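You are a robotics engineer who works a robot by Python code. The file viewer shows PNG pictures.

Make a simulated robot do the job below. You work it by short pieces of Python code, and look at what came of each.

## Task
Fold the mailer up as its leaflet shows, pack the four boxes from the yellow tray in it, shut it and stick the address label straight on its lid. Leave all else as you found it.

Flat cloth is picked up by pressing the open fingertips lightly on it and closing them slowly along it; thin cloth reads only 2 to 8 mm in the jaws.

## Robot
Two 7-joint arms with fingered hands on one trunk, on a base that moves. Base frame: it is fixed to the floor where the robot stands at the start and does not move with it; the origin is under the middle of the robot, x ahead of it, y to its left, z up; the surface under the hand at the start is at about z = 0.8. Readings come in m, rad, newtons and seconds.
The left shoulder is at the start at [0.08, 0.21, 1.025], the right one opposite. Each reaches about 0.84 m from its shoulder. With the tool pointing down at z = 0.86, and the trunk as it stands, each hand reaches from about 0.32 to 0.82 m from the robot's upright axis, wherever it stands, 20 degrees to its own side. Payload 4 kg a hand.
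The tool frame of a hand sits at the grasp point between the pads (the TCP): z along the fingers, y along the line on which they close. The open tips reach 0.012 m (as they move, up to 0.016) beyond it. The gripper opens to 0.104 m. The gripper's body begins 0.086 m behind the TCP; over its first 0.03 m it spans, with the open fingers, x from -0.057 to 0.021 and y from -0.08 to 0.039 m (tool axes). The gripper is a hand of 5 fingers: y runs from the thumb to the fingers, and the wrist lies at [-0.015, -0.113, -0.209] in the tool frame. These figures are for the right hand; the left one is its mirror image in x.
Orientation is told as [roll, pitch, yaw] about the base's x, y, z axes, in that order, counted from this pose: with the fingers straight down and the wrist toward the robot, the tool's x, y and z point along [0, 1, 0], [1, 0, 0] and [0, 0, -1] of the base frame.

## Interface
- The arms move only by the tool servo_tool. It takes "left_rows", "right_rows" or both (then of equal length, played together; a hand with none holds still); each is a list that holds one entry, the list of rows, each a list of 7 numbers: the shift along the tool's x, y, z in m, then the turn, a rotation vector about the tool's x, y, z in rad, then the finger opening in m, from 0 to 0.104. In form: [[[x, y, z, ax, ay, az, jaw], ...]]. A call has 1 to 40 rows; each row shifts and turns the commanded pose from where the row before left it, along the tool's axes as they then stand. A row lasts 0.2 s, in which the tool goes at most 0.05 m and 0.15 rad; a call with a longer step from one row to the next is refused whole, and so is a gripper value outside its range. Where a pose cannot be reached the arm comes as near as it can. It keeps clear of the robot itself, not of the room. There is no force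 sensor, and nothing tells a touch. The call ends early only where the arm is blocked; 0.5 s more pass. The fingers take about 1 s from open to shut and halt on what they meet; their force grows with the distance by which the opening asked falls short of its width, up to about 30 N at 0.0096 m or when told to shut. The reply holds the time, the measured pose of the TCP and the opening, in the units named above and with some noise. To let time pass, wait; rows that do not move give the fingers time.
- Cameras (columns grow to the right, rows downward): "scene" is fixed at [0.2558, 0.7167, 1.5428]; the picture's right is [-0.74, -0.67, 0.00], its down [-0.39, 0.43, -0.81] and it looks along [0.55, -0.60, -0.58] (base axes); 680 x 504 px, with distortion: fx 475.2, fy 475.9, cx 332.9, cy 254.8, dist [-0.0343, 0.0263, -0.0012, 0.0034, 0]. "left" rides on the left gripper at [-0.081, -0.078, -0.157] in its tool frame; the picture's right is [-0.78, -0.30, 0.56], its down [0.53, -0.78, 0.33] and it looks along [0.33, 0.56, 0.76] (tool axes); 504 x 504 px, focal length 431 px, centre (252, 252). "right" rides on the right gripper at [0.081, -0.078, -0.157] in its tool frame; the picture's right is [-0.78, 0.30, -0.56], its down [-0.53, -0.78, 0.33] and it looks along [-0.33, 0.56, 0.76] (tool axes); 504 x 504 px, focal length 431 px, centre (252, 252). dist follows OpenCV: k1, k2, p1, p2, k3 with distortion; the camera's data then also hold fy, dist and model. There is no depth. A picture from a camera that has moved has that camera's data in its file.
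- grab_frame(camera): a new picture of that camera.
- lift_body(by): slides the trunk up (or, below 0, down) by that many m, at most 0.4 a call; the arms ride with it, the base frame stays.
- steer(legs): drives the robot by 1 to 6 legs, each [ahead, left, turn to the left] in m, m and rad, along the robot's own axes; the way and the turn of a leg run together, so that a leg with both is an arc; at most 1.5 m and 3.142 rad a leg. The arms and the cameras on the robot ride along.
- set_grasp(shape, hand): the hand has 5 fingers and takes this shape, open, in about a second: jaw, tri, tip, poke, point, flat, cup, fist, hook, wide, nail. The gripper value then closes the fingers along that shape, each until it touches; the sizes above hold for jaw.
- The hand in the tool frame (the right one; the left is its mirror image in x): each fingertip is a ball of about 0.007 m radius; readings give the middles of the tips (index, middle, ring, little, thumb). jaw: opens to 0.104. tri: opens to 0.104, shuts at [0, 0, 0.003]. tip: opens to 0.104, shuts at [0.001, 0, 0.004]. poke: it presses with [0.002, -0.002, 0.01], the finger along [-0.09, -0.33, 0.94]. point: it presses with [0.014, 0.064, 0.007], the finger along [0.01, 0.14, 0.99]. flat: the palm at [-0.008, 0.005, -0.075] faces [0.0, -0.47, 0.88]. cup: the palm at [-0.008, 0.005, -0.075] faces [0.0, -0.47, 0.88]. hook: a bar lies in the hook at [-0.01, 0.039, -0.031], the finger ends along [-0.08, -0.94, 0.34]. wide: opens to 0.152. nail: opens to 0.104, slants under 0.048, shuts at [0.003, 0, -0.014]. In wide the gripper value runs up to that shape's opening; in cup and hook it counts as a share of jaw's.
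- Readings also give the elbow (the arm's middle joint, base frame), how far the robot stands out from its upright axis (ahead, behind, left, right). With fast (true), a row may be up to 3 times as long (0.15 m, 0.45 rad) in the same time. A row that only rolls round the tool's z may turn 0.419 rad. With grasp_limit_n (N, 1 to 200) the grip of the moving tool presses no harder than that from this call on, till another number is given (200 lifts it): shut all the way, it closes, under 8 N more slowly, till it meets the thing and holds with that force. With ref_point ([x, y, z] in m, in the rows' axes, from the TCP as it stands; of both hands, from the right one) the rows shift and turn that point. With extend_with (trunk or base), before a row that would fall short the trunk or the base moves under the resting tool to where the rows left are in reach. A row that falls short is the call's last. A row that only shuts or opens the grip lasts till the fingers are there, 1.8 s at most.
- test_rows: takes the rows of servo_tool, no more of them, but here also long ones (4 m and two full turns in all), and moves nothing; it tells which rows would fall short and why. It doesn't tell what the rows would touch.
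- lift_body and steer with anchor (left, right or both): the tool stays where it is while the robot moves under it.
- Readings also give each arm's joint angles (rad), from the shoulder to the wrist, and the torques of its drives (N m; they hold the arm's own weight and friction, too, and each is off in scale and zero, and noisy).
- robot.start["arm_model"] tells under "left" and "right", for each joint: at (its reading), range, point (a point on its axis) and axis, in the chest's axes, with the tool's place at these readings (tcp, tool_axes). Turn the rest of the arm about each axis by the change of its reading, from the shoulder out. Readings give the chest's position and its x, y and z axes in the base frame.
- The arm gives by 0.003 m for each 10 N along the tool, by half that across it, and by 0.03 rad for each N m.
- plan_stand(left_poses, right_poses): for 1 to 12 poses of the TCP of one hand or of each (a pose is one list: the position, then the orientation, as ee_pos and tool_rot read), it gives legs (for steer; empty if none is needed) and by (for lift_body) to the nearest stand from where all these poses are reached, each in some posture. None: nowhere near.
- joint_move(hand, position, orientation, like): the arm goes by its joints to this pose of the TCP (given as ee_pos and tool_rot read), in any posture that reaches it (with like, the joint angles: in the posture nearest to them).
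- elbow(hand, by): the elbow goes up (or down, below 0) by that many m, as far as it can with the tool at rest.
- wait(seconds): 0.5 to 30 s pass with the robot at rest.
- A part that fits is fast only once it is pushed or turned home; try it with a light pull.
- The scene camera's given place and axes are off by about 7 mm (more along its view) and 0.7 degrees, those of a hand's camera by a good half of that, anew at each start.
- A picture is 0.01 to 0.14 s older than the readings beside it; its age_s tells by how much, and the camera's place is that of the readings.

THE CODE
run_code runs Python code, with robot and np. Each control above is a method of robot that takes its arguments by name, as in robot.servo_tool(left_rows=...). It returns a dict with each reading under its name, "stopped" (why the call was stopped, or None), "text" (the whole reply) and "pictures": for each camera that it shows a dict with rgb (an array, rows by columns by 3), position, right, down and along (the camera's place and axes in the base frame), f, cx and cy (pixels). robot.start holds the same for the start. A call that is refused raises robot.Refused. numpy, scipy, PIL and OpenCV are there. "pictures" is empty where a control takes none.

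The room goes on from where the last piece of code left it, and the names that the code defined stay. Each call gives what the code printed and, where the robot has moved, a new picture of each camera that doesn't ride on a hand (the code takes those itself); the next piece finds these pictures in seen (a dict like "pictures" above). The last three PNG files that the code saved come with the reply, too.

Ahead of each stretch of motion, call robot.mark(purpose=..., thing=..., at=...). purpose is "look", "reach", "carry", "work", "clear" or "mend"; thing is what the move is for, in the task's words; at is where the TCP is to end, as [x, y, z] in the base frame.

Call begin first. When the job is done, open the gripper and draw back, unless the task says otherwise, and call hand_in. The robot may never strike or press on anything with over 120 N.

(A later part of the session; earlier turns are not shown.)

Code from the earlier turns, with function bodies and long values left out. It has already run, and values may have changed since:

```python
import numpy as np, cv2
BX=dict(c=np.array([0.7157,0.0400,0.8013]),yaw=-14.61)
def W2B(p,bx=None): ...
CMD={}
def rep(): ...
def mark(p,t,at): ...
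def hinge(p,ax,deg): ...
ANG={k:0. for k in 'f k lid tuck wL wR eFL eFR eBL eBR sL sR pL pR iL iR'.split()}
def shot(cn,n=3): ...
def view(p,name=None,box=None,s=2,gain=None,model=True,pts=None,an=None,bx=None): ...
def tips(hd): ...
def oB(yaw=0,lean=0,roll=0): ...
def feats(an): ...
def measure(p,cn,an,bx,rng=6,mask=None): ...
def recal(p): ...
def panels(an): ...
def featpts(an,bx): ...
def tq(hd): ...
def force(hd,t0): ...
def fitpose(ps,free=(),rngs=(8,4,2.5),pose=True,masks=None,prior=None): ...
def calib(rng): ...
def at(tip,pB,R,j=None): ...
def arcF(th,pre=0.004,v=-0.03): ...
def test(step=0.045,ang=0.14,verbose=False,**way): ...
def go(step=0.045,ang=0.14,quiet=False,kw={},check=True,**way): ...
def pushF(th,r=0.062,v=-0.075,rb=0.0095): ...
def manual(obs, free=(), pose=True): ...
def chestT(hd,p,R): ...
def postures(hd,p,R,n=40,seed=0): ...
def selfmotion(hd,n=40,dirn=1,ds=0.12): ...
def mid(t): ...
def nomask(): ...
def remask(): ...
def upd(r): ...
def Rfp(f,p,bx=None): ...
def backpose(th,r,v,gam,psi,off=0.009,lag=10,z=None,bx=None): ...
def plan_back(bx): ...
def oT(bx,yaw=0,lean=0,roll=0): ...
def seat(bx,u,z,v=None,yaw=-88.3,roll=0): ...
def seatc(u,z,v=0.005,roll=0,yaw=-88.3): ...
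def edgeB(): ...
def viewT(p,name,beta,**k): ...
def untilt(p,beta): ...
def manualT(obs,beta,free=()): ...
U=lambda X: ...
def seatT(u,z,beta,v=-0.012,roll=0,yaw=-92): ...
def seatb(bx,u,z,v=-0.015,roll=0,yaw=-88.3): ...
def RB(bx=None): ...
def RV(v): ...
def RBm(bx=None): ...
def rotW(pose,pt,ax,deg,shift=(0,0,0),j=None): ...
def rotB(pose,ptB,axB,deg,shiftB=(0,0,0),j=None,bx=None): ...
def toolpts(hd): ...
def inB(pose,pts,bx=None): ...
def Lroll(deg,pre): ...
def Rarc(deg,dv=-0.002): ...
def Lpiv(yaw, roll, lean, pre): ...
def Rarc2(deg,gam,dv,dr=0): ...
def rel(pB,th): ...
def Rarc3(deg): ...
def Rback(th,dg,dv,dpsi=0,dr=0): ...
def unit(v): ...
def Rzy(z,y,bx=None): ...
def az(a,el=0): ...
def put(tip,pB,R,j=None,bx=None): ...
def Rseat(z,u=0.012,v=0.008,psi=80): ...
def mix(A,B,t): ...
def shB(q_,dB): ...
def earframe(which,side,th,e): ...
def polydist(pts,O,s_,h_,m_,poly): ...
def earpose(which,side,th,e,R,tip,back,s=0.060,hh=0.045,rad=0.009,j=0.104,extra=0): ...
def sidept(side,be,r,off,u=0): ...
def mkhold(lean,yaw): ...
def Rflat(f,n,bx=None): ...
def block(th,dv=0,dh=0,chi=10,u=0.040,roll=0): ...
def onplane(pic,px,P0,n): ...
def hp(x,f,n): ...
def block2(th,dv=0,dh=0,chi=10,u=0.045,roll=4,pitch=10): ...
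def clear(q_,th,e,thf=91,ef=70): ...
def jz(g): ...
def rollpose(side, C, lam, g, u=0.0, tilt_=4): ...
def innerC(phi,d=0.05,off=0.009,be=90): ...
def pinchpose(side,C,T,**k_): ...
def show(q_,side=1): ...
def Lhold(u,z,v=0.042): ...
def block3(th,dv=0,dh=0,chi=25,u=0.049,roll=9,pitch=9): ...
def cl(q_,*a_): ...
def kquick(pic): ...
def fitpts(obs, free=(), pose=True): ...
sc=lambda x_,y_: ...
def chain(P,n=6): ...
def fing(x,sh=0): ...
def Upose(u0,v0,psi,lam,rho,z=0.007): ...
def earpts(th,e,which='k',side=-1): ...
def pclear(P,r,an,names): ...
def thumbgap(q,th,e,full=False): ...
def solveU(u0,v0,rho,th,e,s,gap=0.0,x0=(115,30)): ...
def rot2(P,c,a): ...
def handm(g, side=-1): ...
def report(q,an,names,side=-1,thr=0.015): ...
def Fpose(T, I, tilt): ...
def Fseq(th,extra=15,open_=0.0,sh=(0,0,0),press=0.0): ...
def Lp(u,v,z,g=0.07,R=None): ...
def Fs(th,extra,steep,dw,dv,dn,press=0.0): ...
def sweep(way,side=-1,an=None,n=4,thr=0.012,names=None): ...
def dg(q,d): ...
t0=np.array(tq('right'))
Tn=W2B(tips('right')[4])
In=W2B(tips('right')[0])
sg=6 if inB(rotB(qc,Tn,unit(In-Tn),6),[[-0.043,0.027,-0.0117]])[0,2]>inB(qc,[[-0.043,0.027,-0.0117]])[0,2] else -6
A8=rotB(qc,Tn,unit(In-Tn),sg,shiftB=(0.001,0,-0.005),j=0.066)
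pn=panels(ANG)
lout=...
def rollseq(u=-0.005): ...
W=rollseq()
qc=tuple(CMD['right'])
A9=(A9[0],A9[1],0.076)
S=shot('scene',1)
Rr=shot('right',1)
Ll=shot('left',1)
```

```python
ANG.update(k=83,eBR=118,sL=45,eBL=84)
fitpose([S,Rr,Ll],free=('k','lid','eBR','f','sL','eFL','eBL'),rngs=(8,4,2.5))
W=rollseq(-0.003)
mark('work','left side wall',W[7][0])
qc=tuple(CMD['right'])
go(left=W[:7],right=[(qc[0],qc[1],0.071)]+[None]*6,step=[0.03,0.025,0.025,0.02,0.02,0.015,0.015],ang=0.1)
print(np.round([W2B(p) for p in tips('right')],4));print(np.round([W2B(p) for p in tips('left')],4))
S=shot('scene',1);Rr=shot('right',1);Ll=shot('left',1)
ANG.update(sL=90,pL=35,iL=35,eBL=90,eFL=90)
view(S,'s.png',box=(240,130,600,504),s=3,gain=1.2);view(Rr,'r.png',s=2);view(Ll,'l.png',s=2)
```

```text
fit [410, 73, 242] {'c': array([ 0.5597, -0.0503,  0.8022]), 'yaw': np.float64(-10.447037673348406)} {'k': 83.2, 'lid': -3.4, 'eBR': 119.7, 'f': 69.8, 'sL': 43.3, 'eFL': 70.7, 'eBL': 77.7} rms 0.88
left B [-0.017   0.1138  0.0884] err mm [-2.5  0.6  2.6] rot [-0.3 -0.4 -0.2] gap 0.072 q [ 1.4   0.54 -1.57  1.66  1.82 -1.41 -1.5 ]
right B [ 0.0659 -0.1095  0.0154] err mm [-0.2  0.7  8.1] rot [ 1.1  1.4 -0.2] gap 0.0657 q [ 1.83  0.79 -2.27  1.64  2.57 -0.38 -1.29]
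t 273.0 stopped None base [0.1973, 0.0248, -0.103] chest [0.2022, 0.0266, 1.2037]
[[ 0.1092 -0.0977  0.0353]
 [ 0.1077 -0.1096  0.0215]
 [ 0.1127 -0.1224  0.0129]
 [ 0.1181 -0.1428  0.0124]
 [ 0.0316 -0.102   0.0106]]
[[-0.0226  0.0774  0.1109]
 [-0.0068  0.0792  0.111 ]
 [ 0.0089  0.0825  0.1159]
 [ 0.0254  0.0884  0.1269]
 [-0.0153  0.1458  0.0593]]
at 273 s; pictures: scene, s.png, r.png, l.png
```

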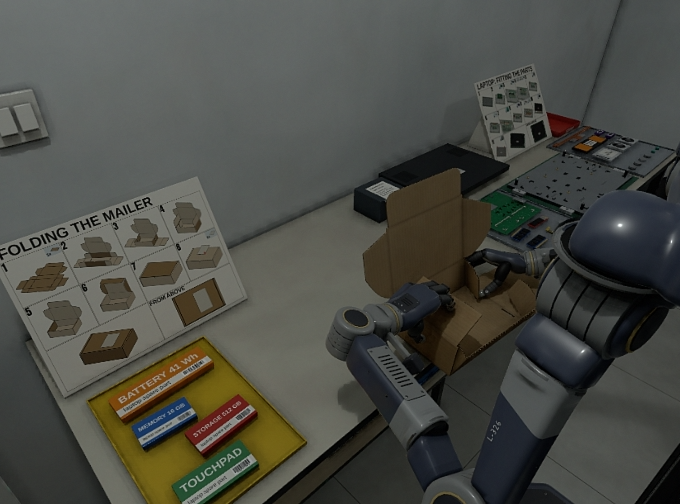

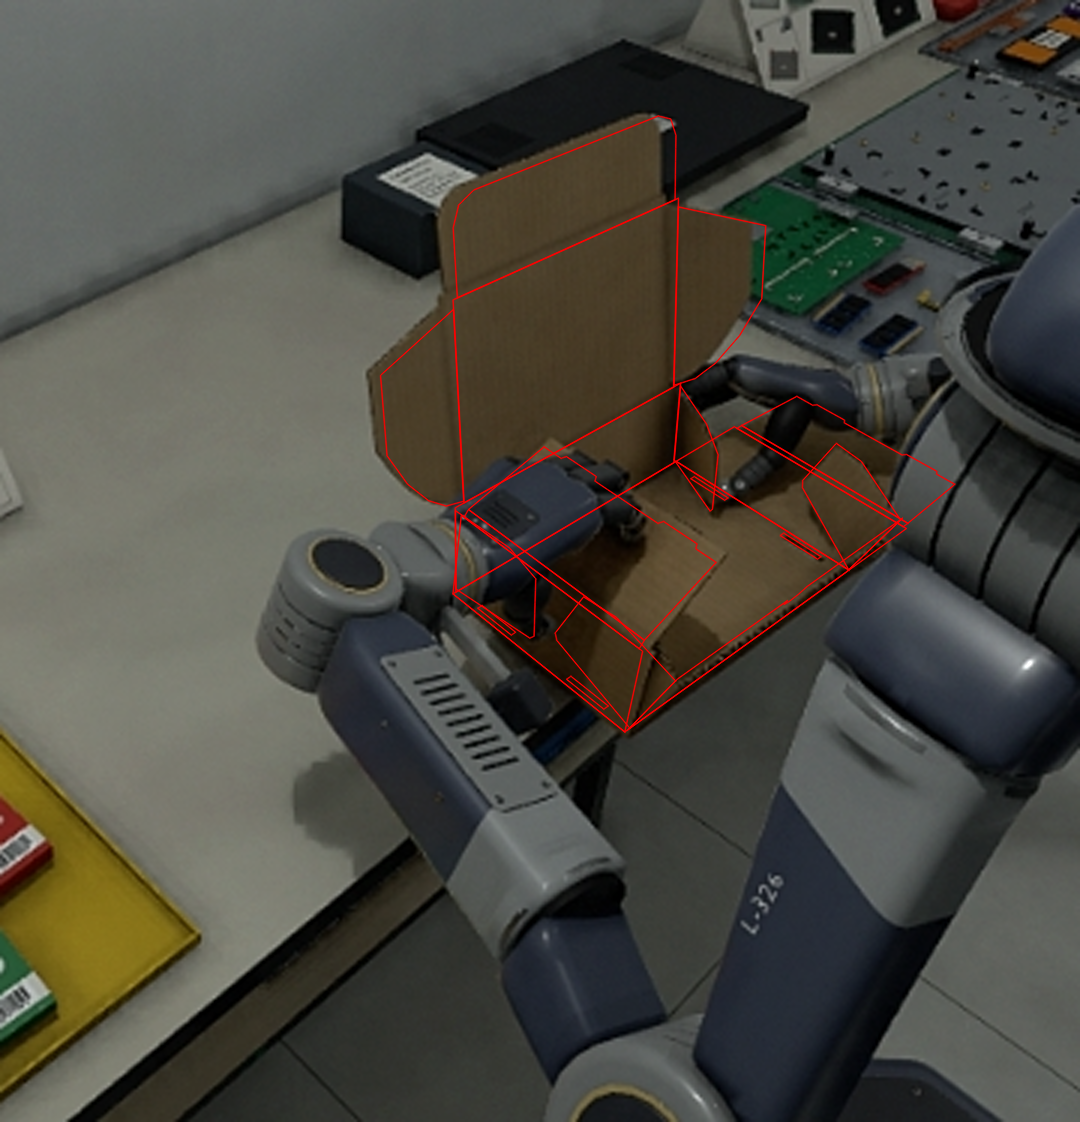

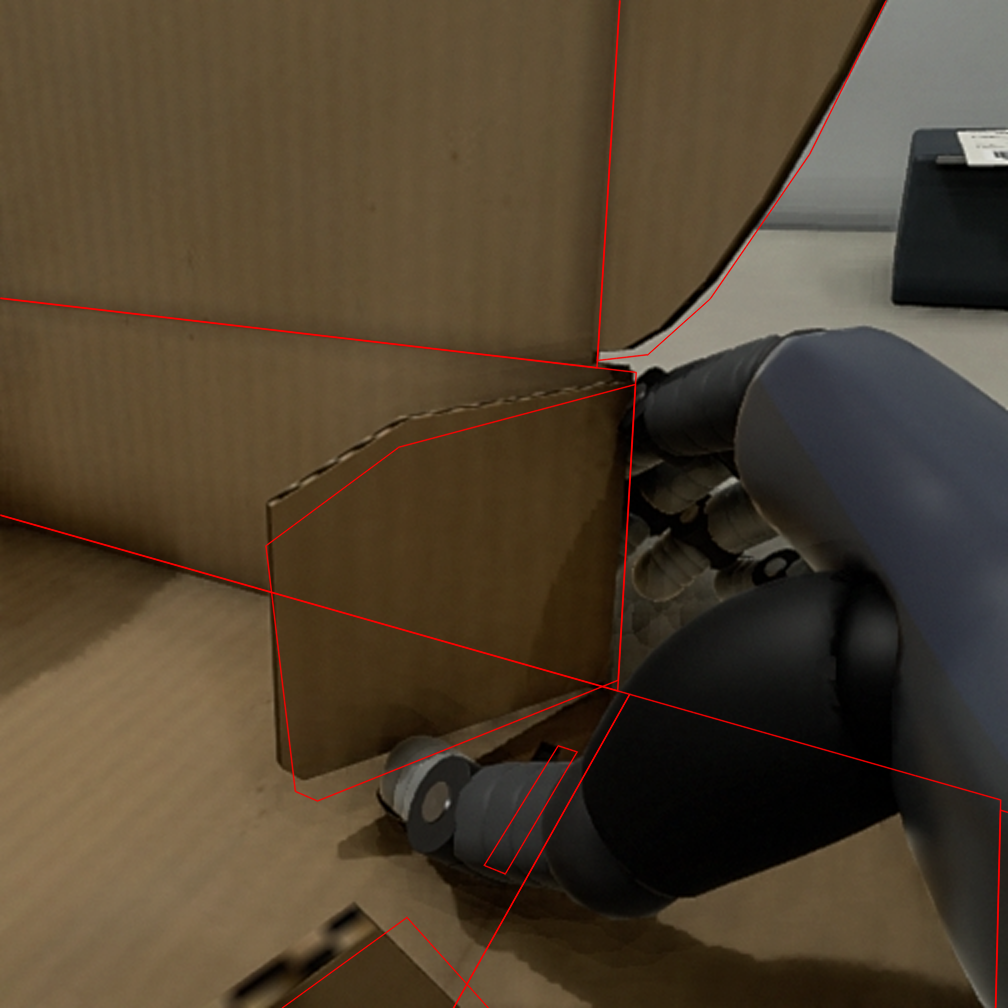

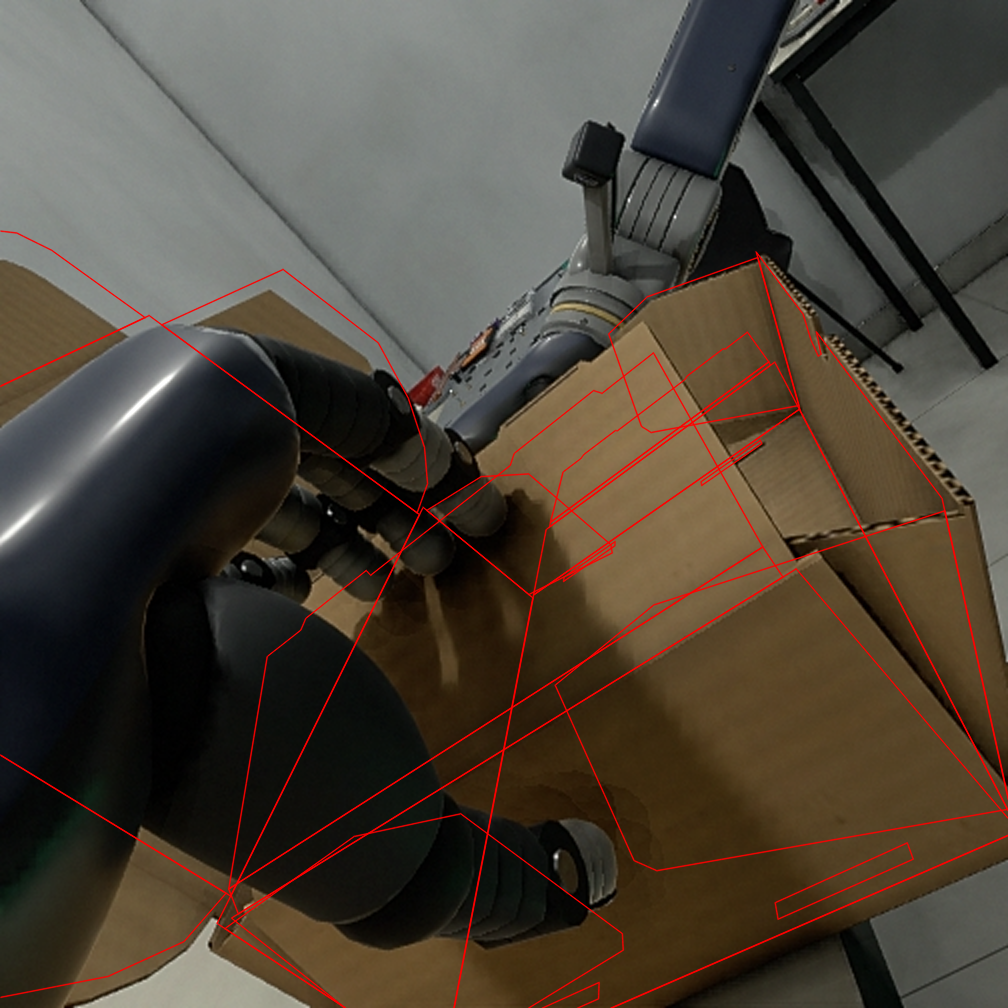

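```python
ANG.update(k=80,pL=31,iL=31,eFL=100,f=68)
fitpose([S,Rr,Ll],free=('k','lid','eBR','f','sL','iL','eFL'),rngs=(10,6,3,2.5))
view(S,'s.png',box=(240,130,600,504),s=3,gain=1.2);view(Rr,'r.png',s=2);view(Ll,'l.png',s=2)
print(np.round([W2B(p) for p in tips('left')],4))
```

```text
fit [322, 82, 111] {'c': array([ 0.5586, -0.0476,  0.8022]), 'yaw': np.float64(-10.309357191157927)} {'k': 80.7, 'lid': -5.0, 'eBR': 117.5, 'f': 68.4, 'sL': 92.4, 'iL': 28.8, 'eFL': 85.8} rms 0.87
[[-0.0209  0.075   0.1109]
 [-0.005   0.0767  0.111 ]
 [ 0.0107  0.0799  0.1159]
 [ 0.0272  0.0858  0.1269]
 [-0.0134  0.1433  0.0593]]
at 273 s; pictures: s.png, r.png, l.png
```

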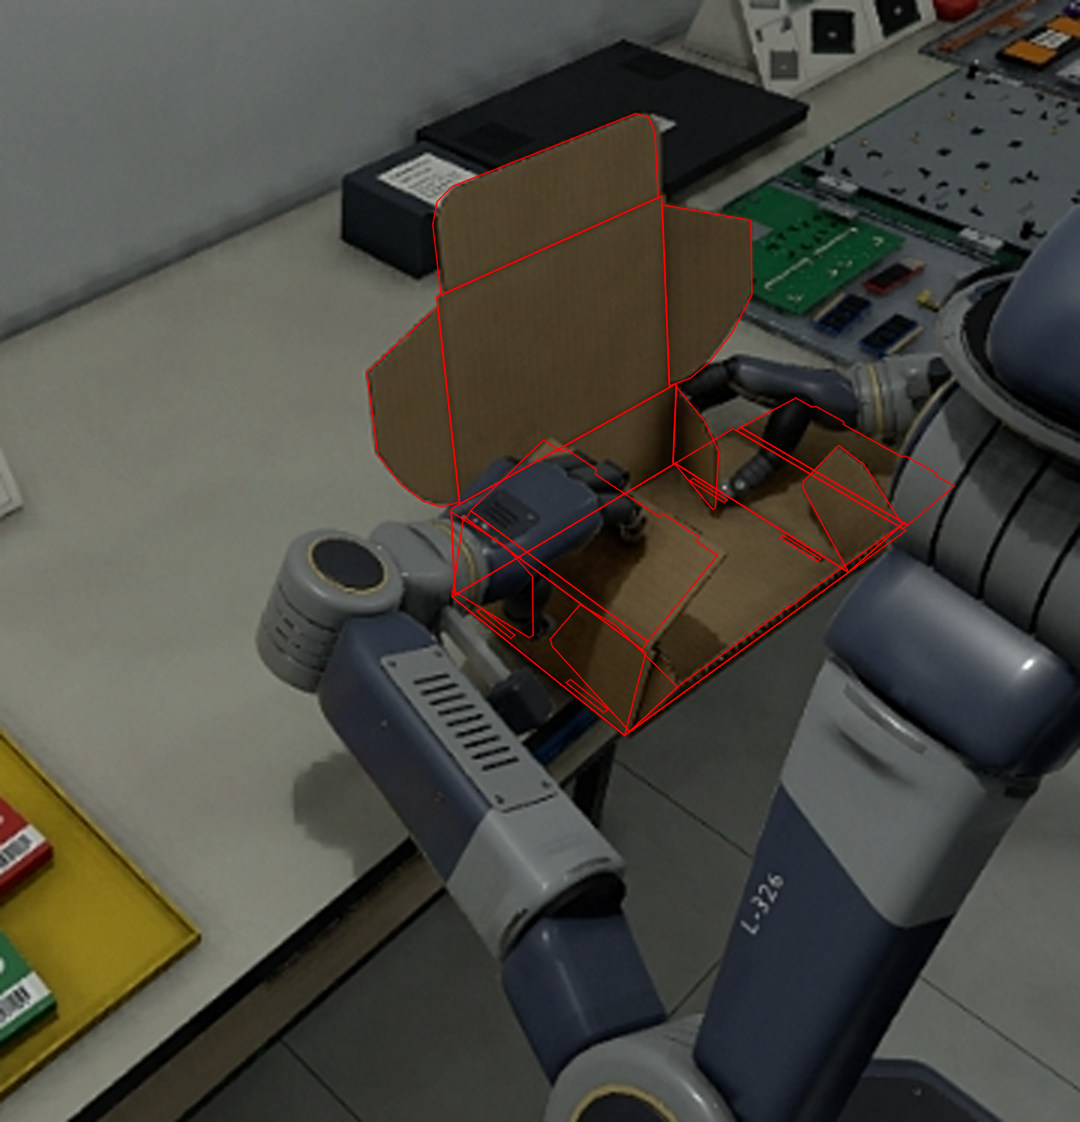

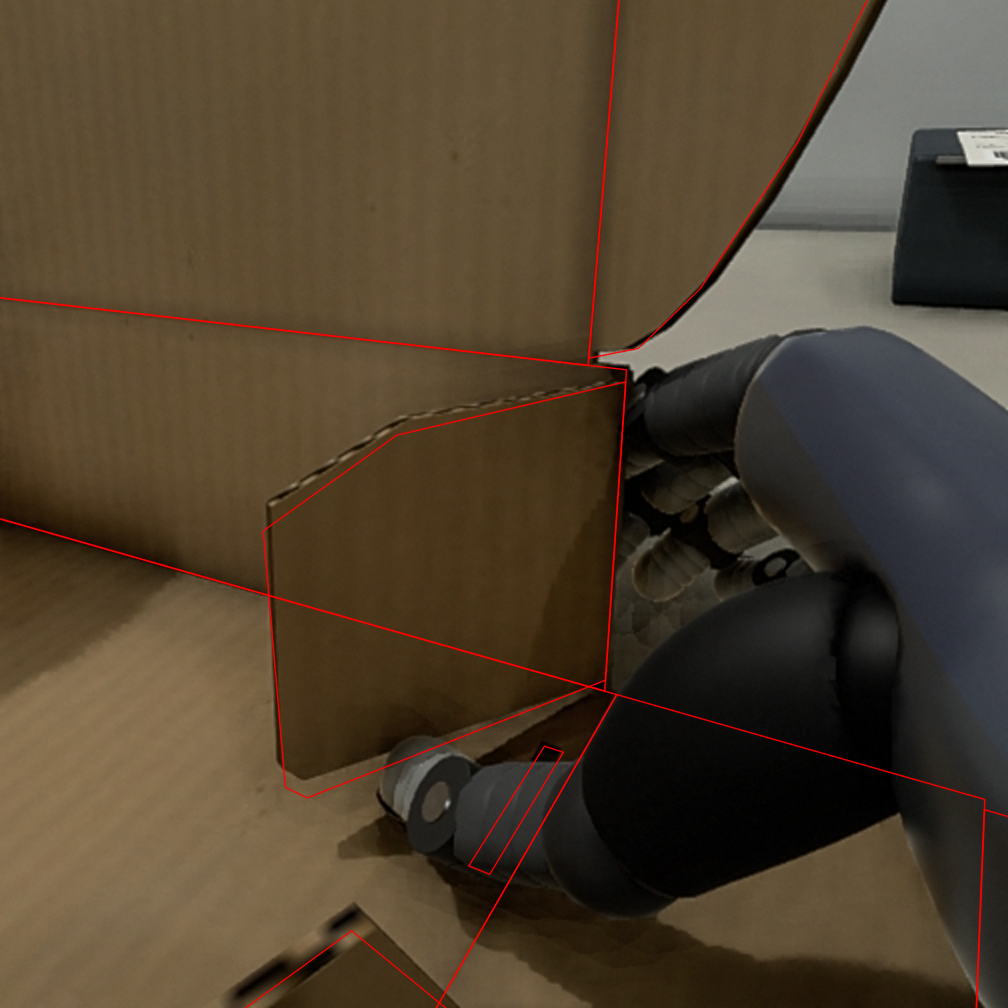

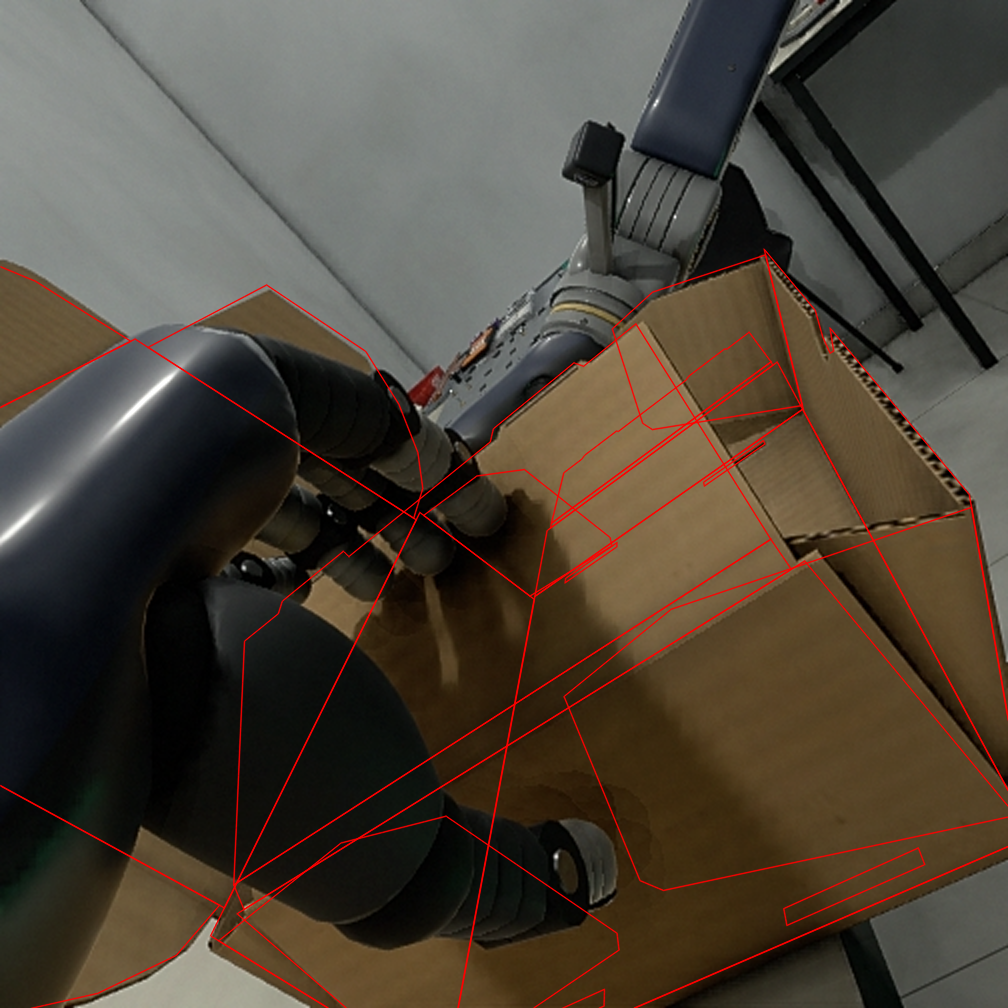

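```python
BX['c']=BX['c']+RBm()@np.array([0,-0.001,0])
W=rollseq(-0.003)
qc=tuple(CMD['right']);q1=shB(qc,(-0.002,0,0));q1=(q1[0],q1[1],0.054)
go(left=[W[6],W[7],W[8],W[9]],right=[q1,None,None,None],step=0.01,ang=0.08)
print(np.round([W2B(p) for p in tips('right')],4));print(np.round([W2B(p) for p in tips('left')],4))
S=shot('scene',1);Rr=shot('right',1);Ll=shot('left',1)
ANG.update(sL=90,pL=65,iL=65,eBL=90,eFL=90,k=87,f=85,lid=-3)
view(S,'s.png',box=(240,130,600,504),s=3,gain=1.2);view(Rr,'r.png',s=2);view(Ll,'l.png',s=2)
```

```text
left B [-0.0171  0.1039  0.0746] err mm [-2.6 -3.3 23.1] rot [-4.4 -0.2  0.1] gap 0.05 q [ 1.26  0.66 -1.61  1.85  1.52 -1.28 -1.2 ]
right B [ 0.0659 -0.1125  0.0131] err mm [ 0.5 -0.6  5.8] rot [ 0.  -0.1 -0.2] gap 0.0292 q [ 1.86  0.78 -2.27  1.63  2.56 -0.39 -1.32]
t 275.0 stopped None base [0.1974, 0.0249, -0.103] chest [0.1999, 0.0274, 1.2035]
[[ 0.0899 -0.1024  0.0258]
 [ 0.0886 -0.1154  0.0135]
 [ 0.098  -0.1271  0.0042]
 [ 0.1011 -0.1463  0.0033]
 [ 0.0547 -0.1109  0.0096]]
[[-0.0216  0.0685  0.0825]
 [-0.0049  0.0694  0.0843]
 [ 0.0096  0.0794  0.085 ]
 [ 0.0254  0.0817  0.0978]
 [-0.0172  0.1291  0.065 ]]
at 275 s; pictures: scene, s.png, r.png, l.png
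```

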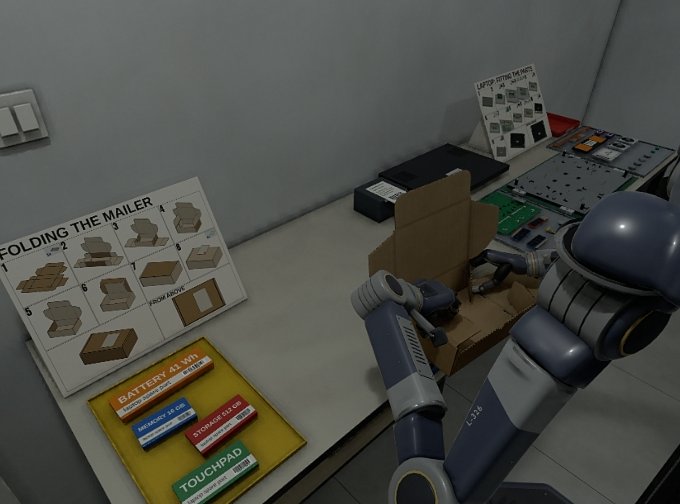

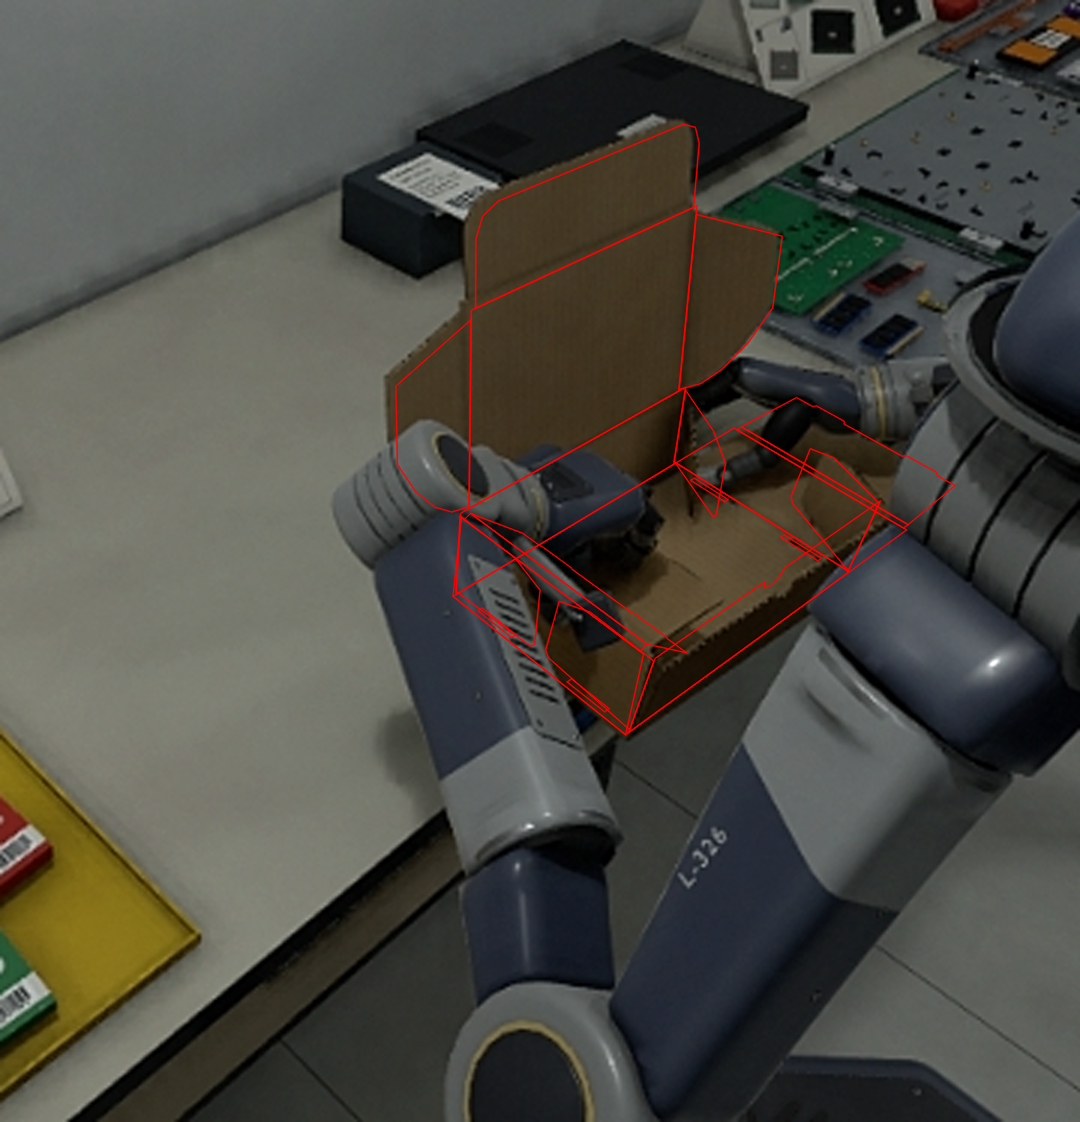

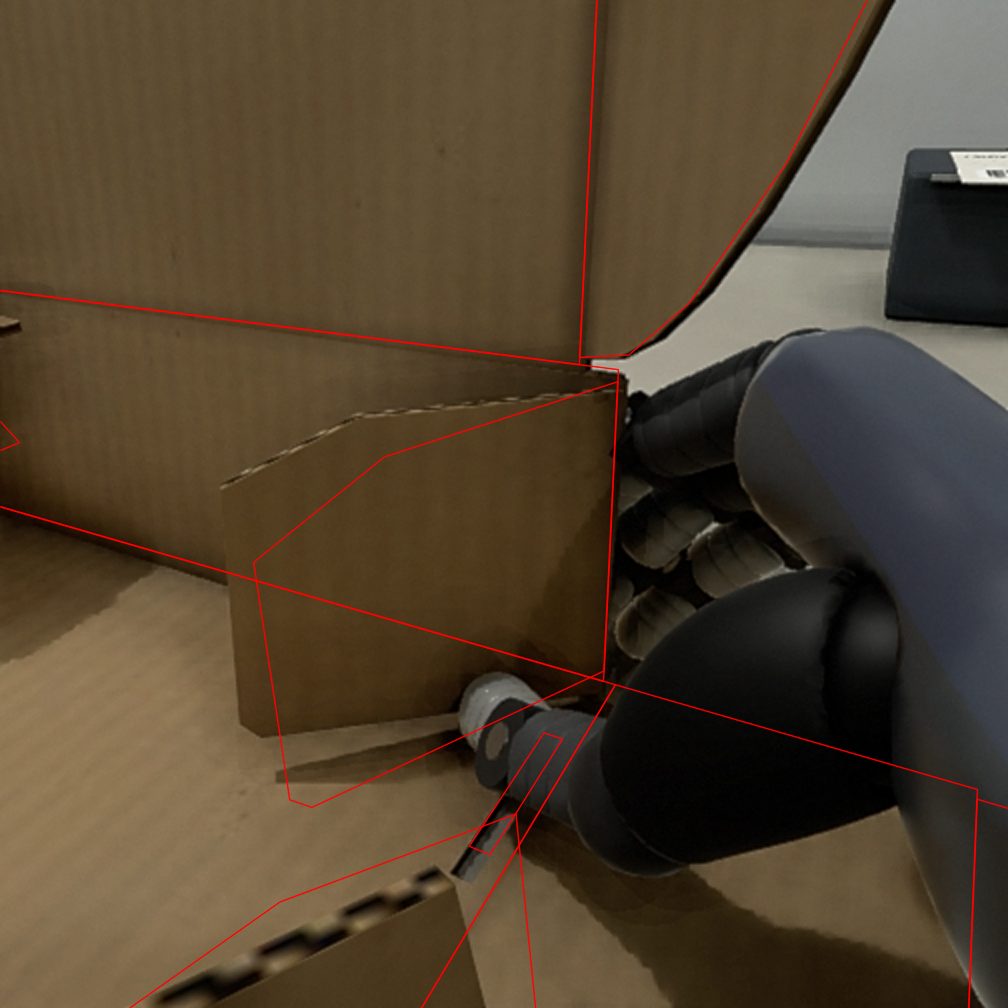

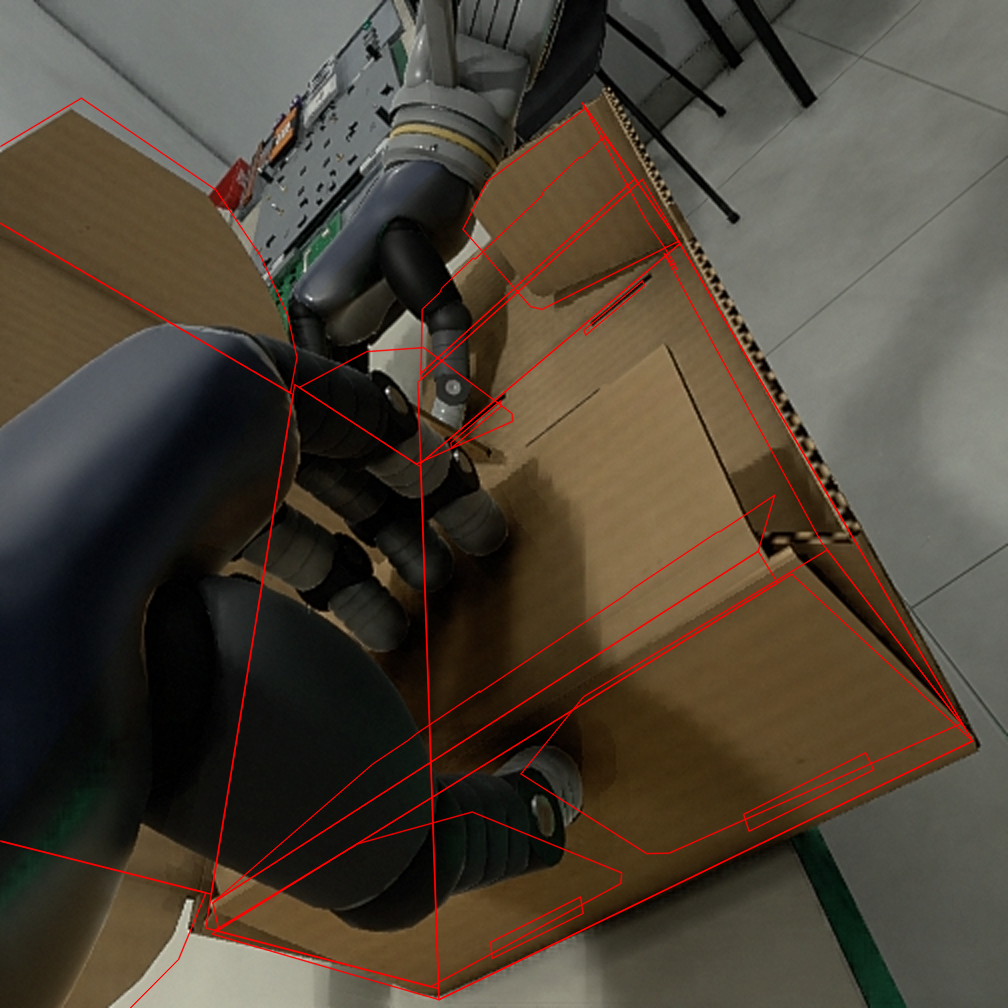

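```python
q=pinchpose(1,innerC(100,.05,0.007)+[0.005,0],(0.143,0.051),u=-0.003);show(q)
mark('mend','left side wall',q[0])
go(left=[q],step=0.012,ang=0.08)
print(np.round([W2B(p) for p in tips('right')],4));print(np.round([W2B(p) for p in tips('left')],4))
S=shot('scene',1);Rr=shot('right',1);Ll=shot('left',1)
ANG.update(sL=90,pL=48,iL=48,eBL=92,eFL=95,k=85,f=82,lid=-3,eBR=130)
fitpose([S,Rr,Ll],free=('k','lid','eBR','f','sL','iL'),rngs=(10,6,3,2.5))
view(S,'s.png',box=(240,130,600,504),s=3,gain=1.2);view(Ll,'l0.png',s=2,model=False,gain=1.8);view(Ll,'l.png',s=2)
```

```text
0.058 [[-0.003, 0.075, 0.078], [-0.014, 0.143, 0.051], [-0.012, 0.135, 0.143], [-0.014, 0.295, 0.223], [-0.106, 0.24, 0.182]]
left B [-0.0167  0.1094  0.0733] err mm [-2.2 -1.8  2.3] rot [-0.8 -0.2  0.1] gap 0.0589 q [ 1.32  0.64 -1.62  1.8   1.61 -1.3  -1.3 ]
right B [ 0.0659 -0.1107  0.0142] err mm [0.5 1.2 6.9] rot [ 0.2  0.  -0.2] gap 0.0316 q [ 1.86  0.78 -2.28  1.65  2.56 -0.38 -1.31]
t 276.0 stopped None base [0.1973, 0.0247, -0.103] chest [0.2013, 0.0261, 1.2027]
[[ 0.0907 -0.1008  0.027 ]
 [ 0.0898 -0.1135  0.0139]
 [ 0.0967 -0.1262  0.0047]
 [ 0.1005 -0.1446  0.0042]
 [ 0.0526 -0.1093  0.01  ]]
[[-0.022   0.0732  0.0834]
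 [-0.0055  0.0738  0.0851]
 [ 0.0108  0.0777  0.0894]
 [ 0.0238  0.0807  0.1017]
 [-0.0173  0.1434  0.0567]]
fit [295, 74, 125] {'c': array([ 0.5552, -0.0472,  0.8022]), 'yaw': np.float64(-11.400214718678017)} {'k': 84.3, 'lid': -5.5, 'eBR': 134.5, 'f': 82.0, 'sL': 91.6, 'iL': 52.0} rms 0.85
at 276 s; pictures: scene, s.png, l0.png, l.png
```

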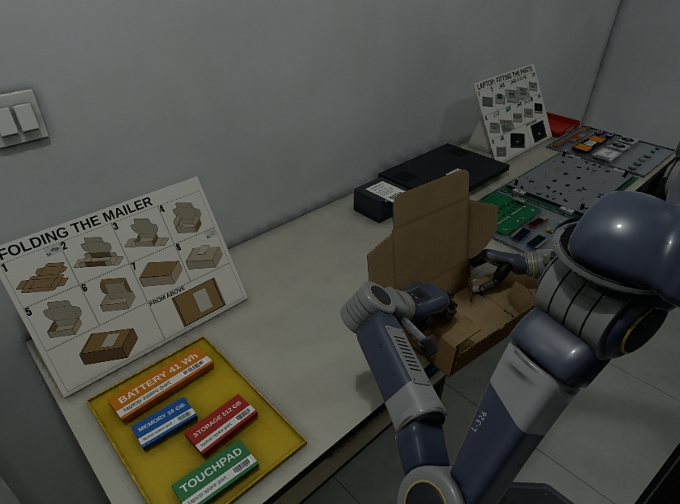

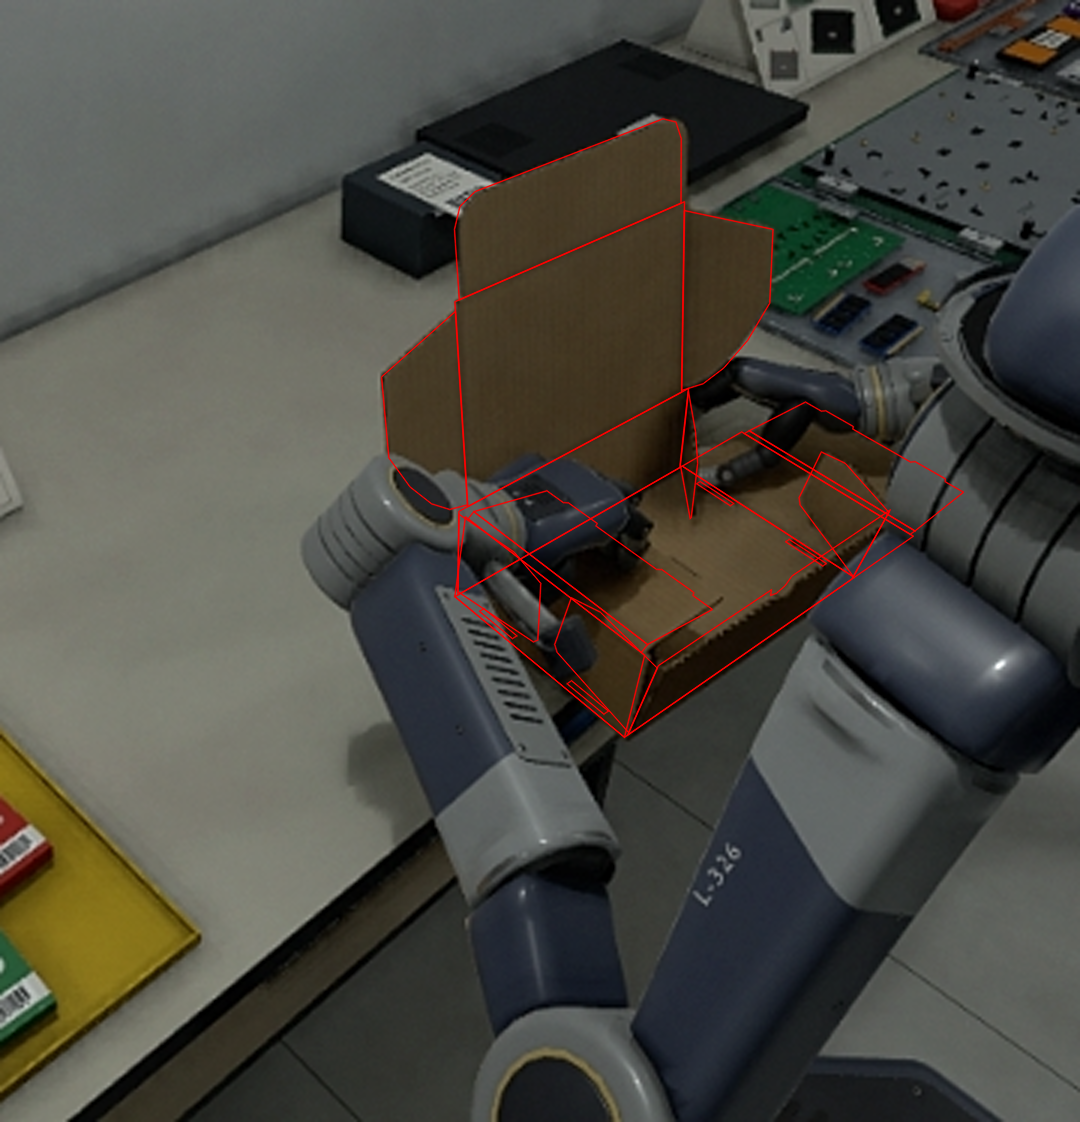

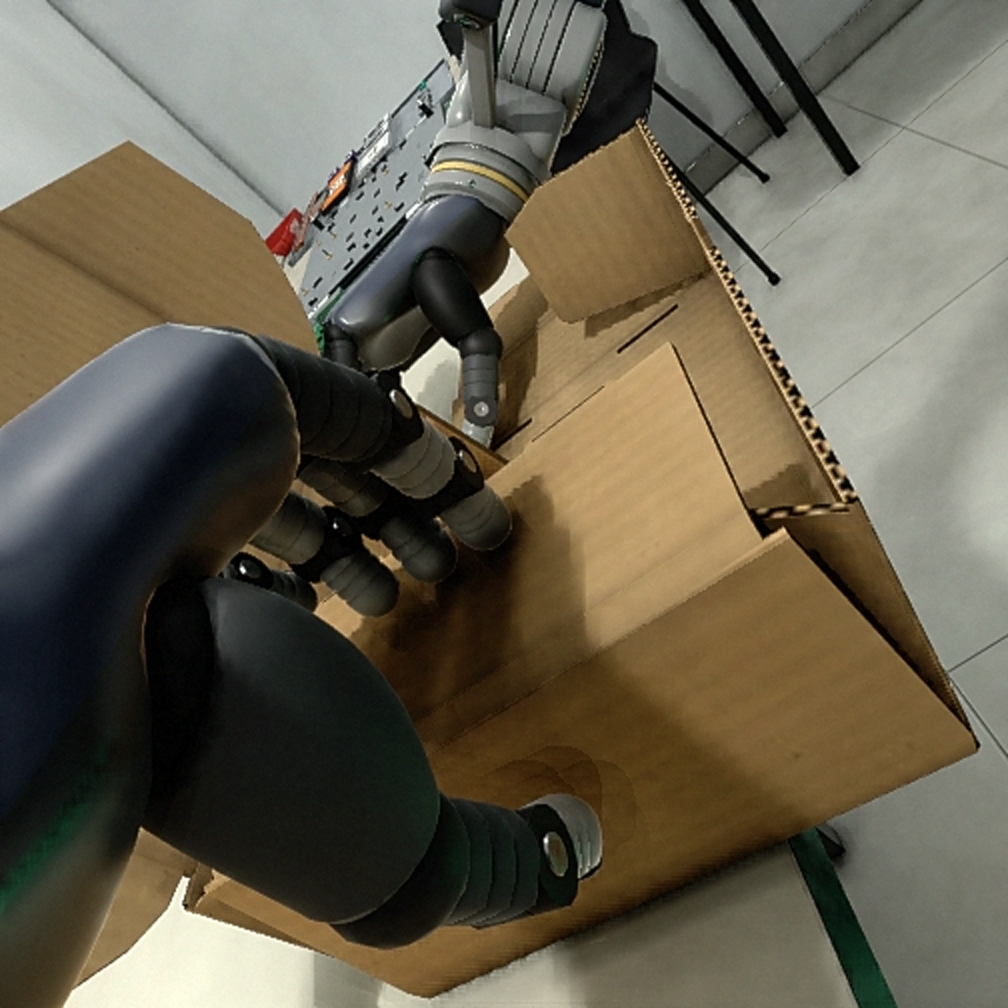

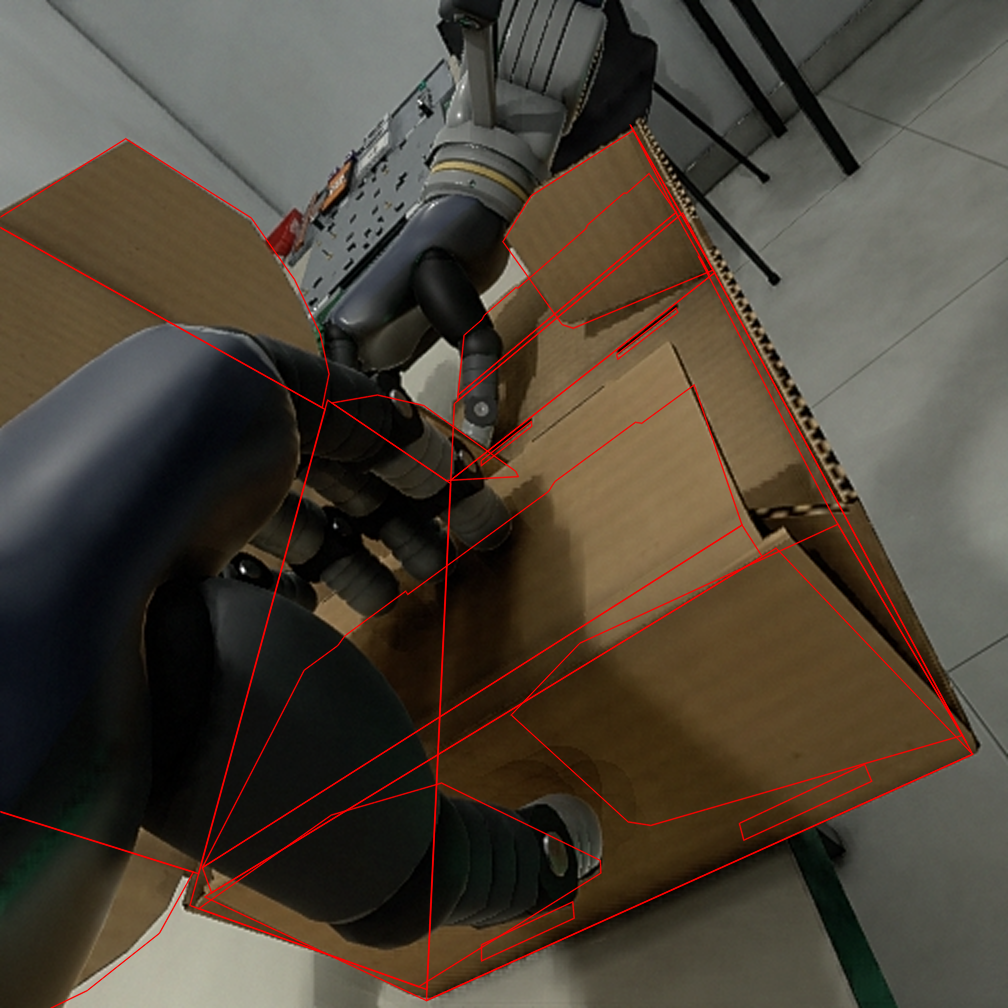

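```python
Ll=shot('left',3);S=shot('scene',3)
view(Ll,'l0.png',box=(320,200,504,400),s=6,model=False,gain=1.9)
view(Ll,'l1.png',box=(60,400,240,504),s=6,model=False,gain=2.2)
view(S,'s.png',box=(400,290,520,390),s=9,model=False,gain=2.0)
```

```text
at 276 s; pictures: l0.png, l1.png, s.png
```

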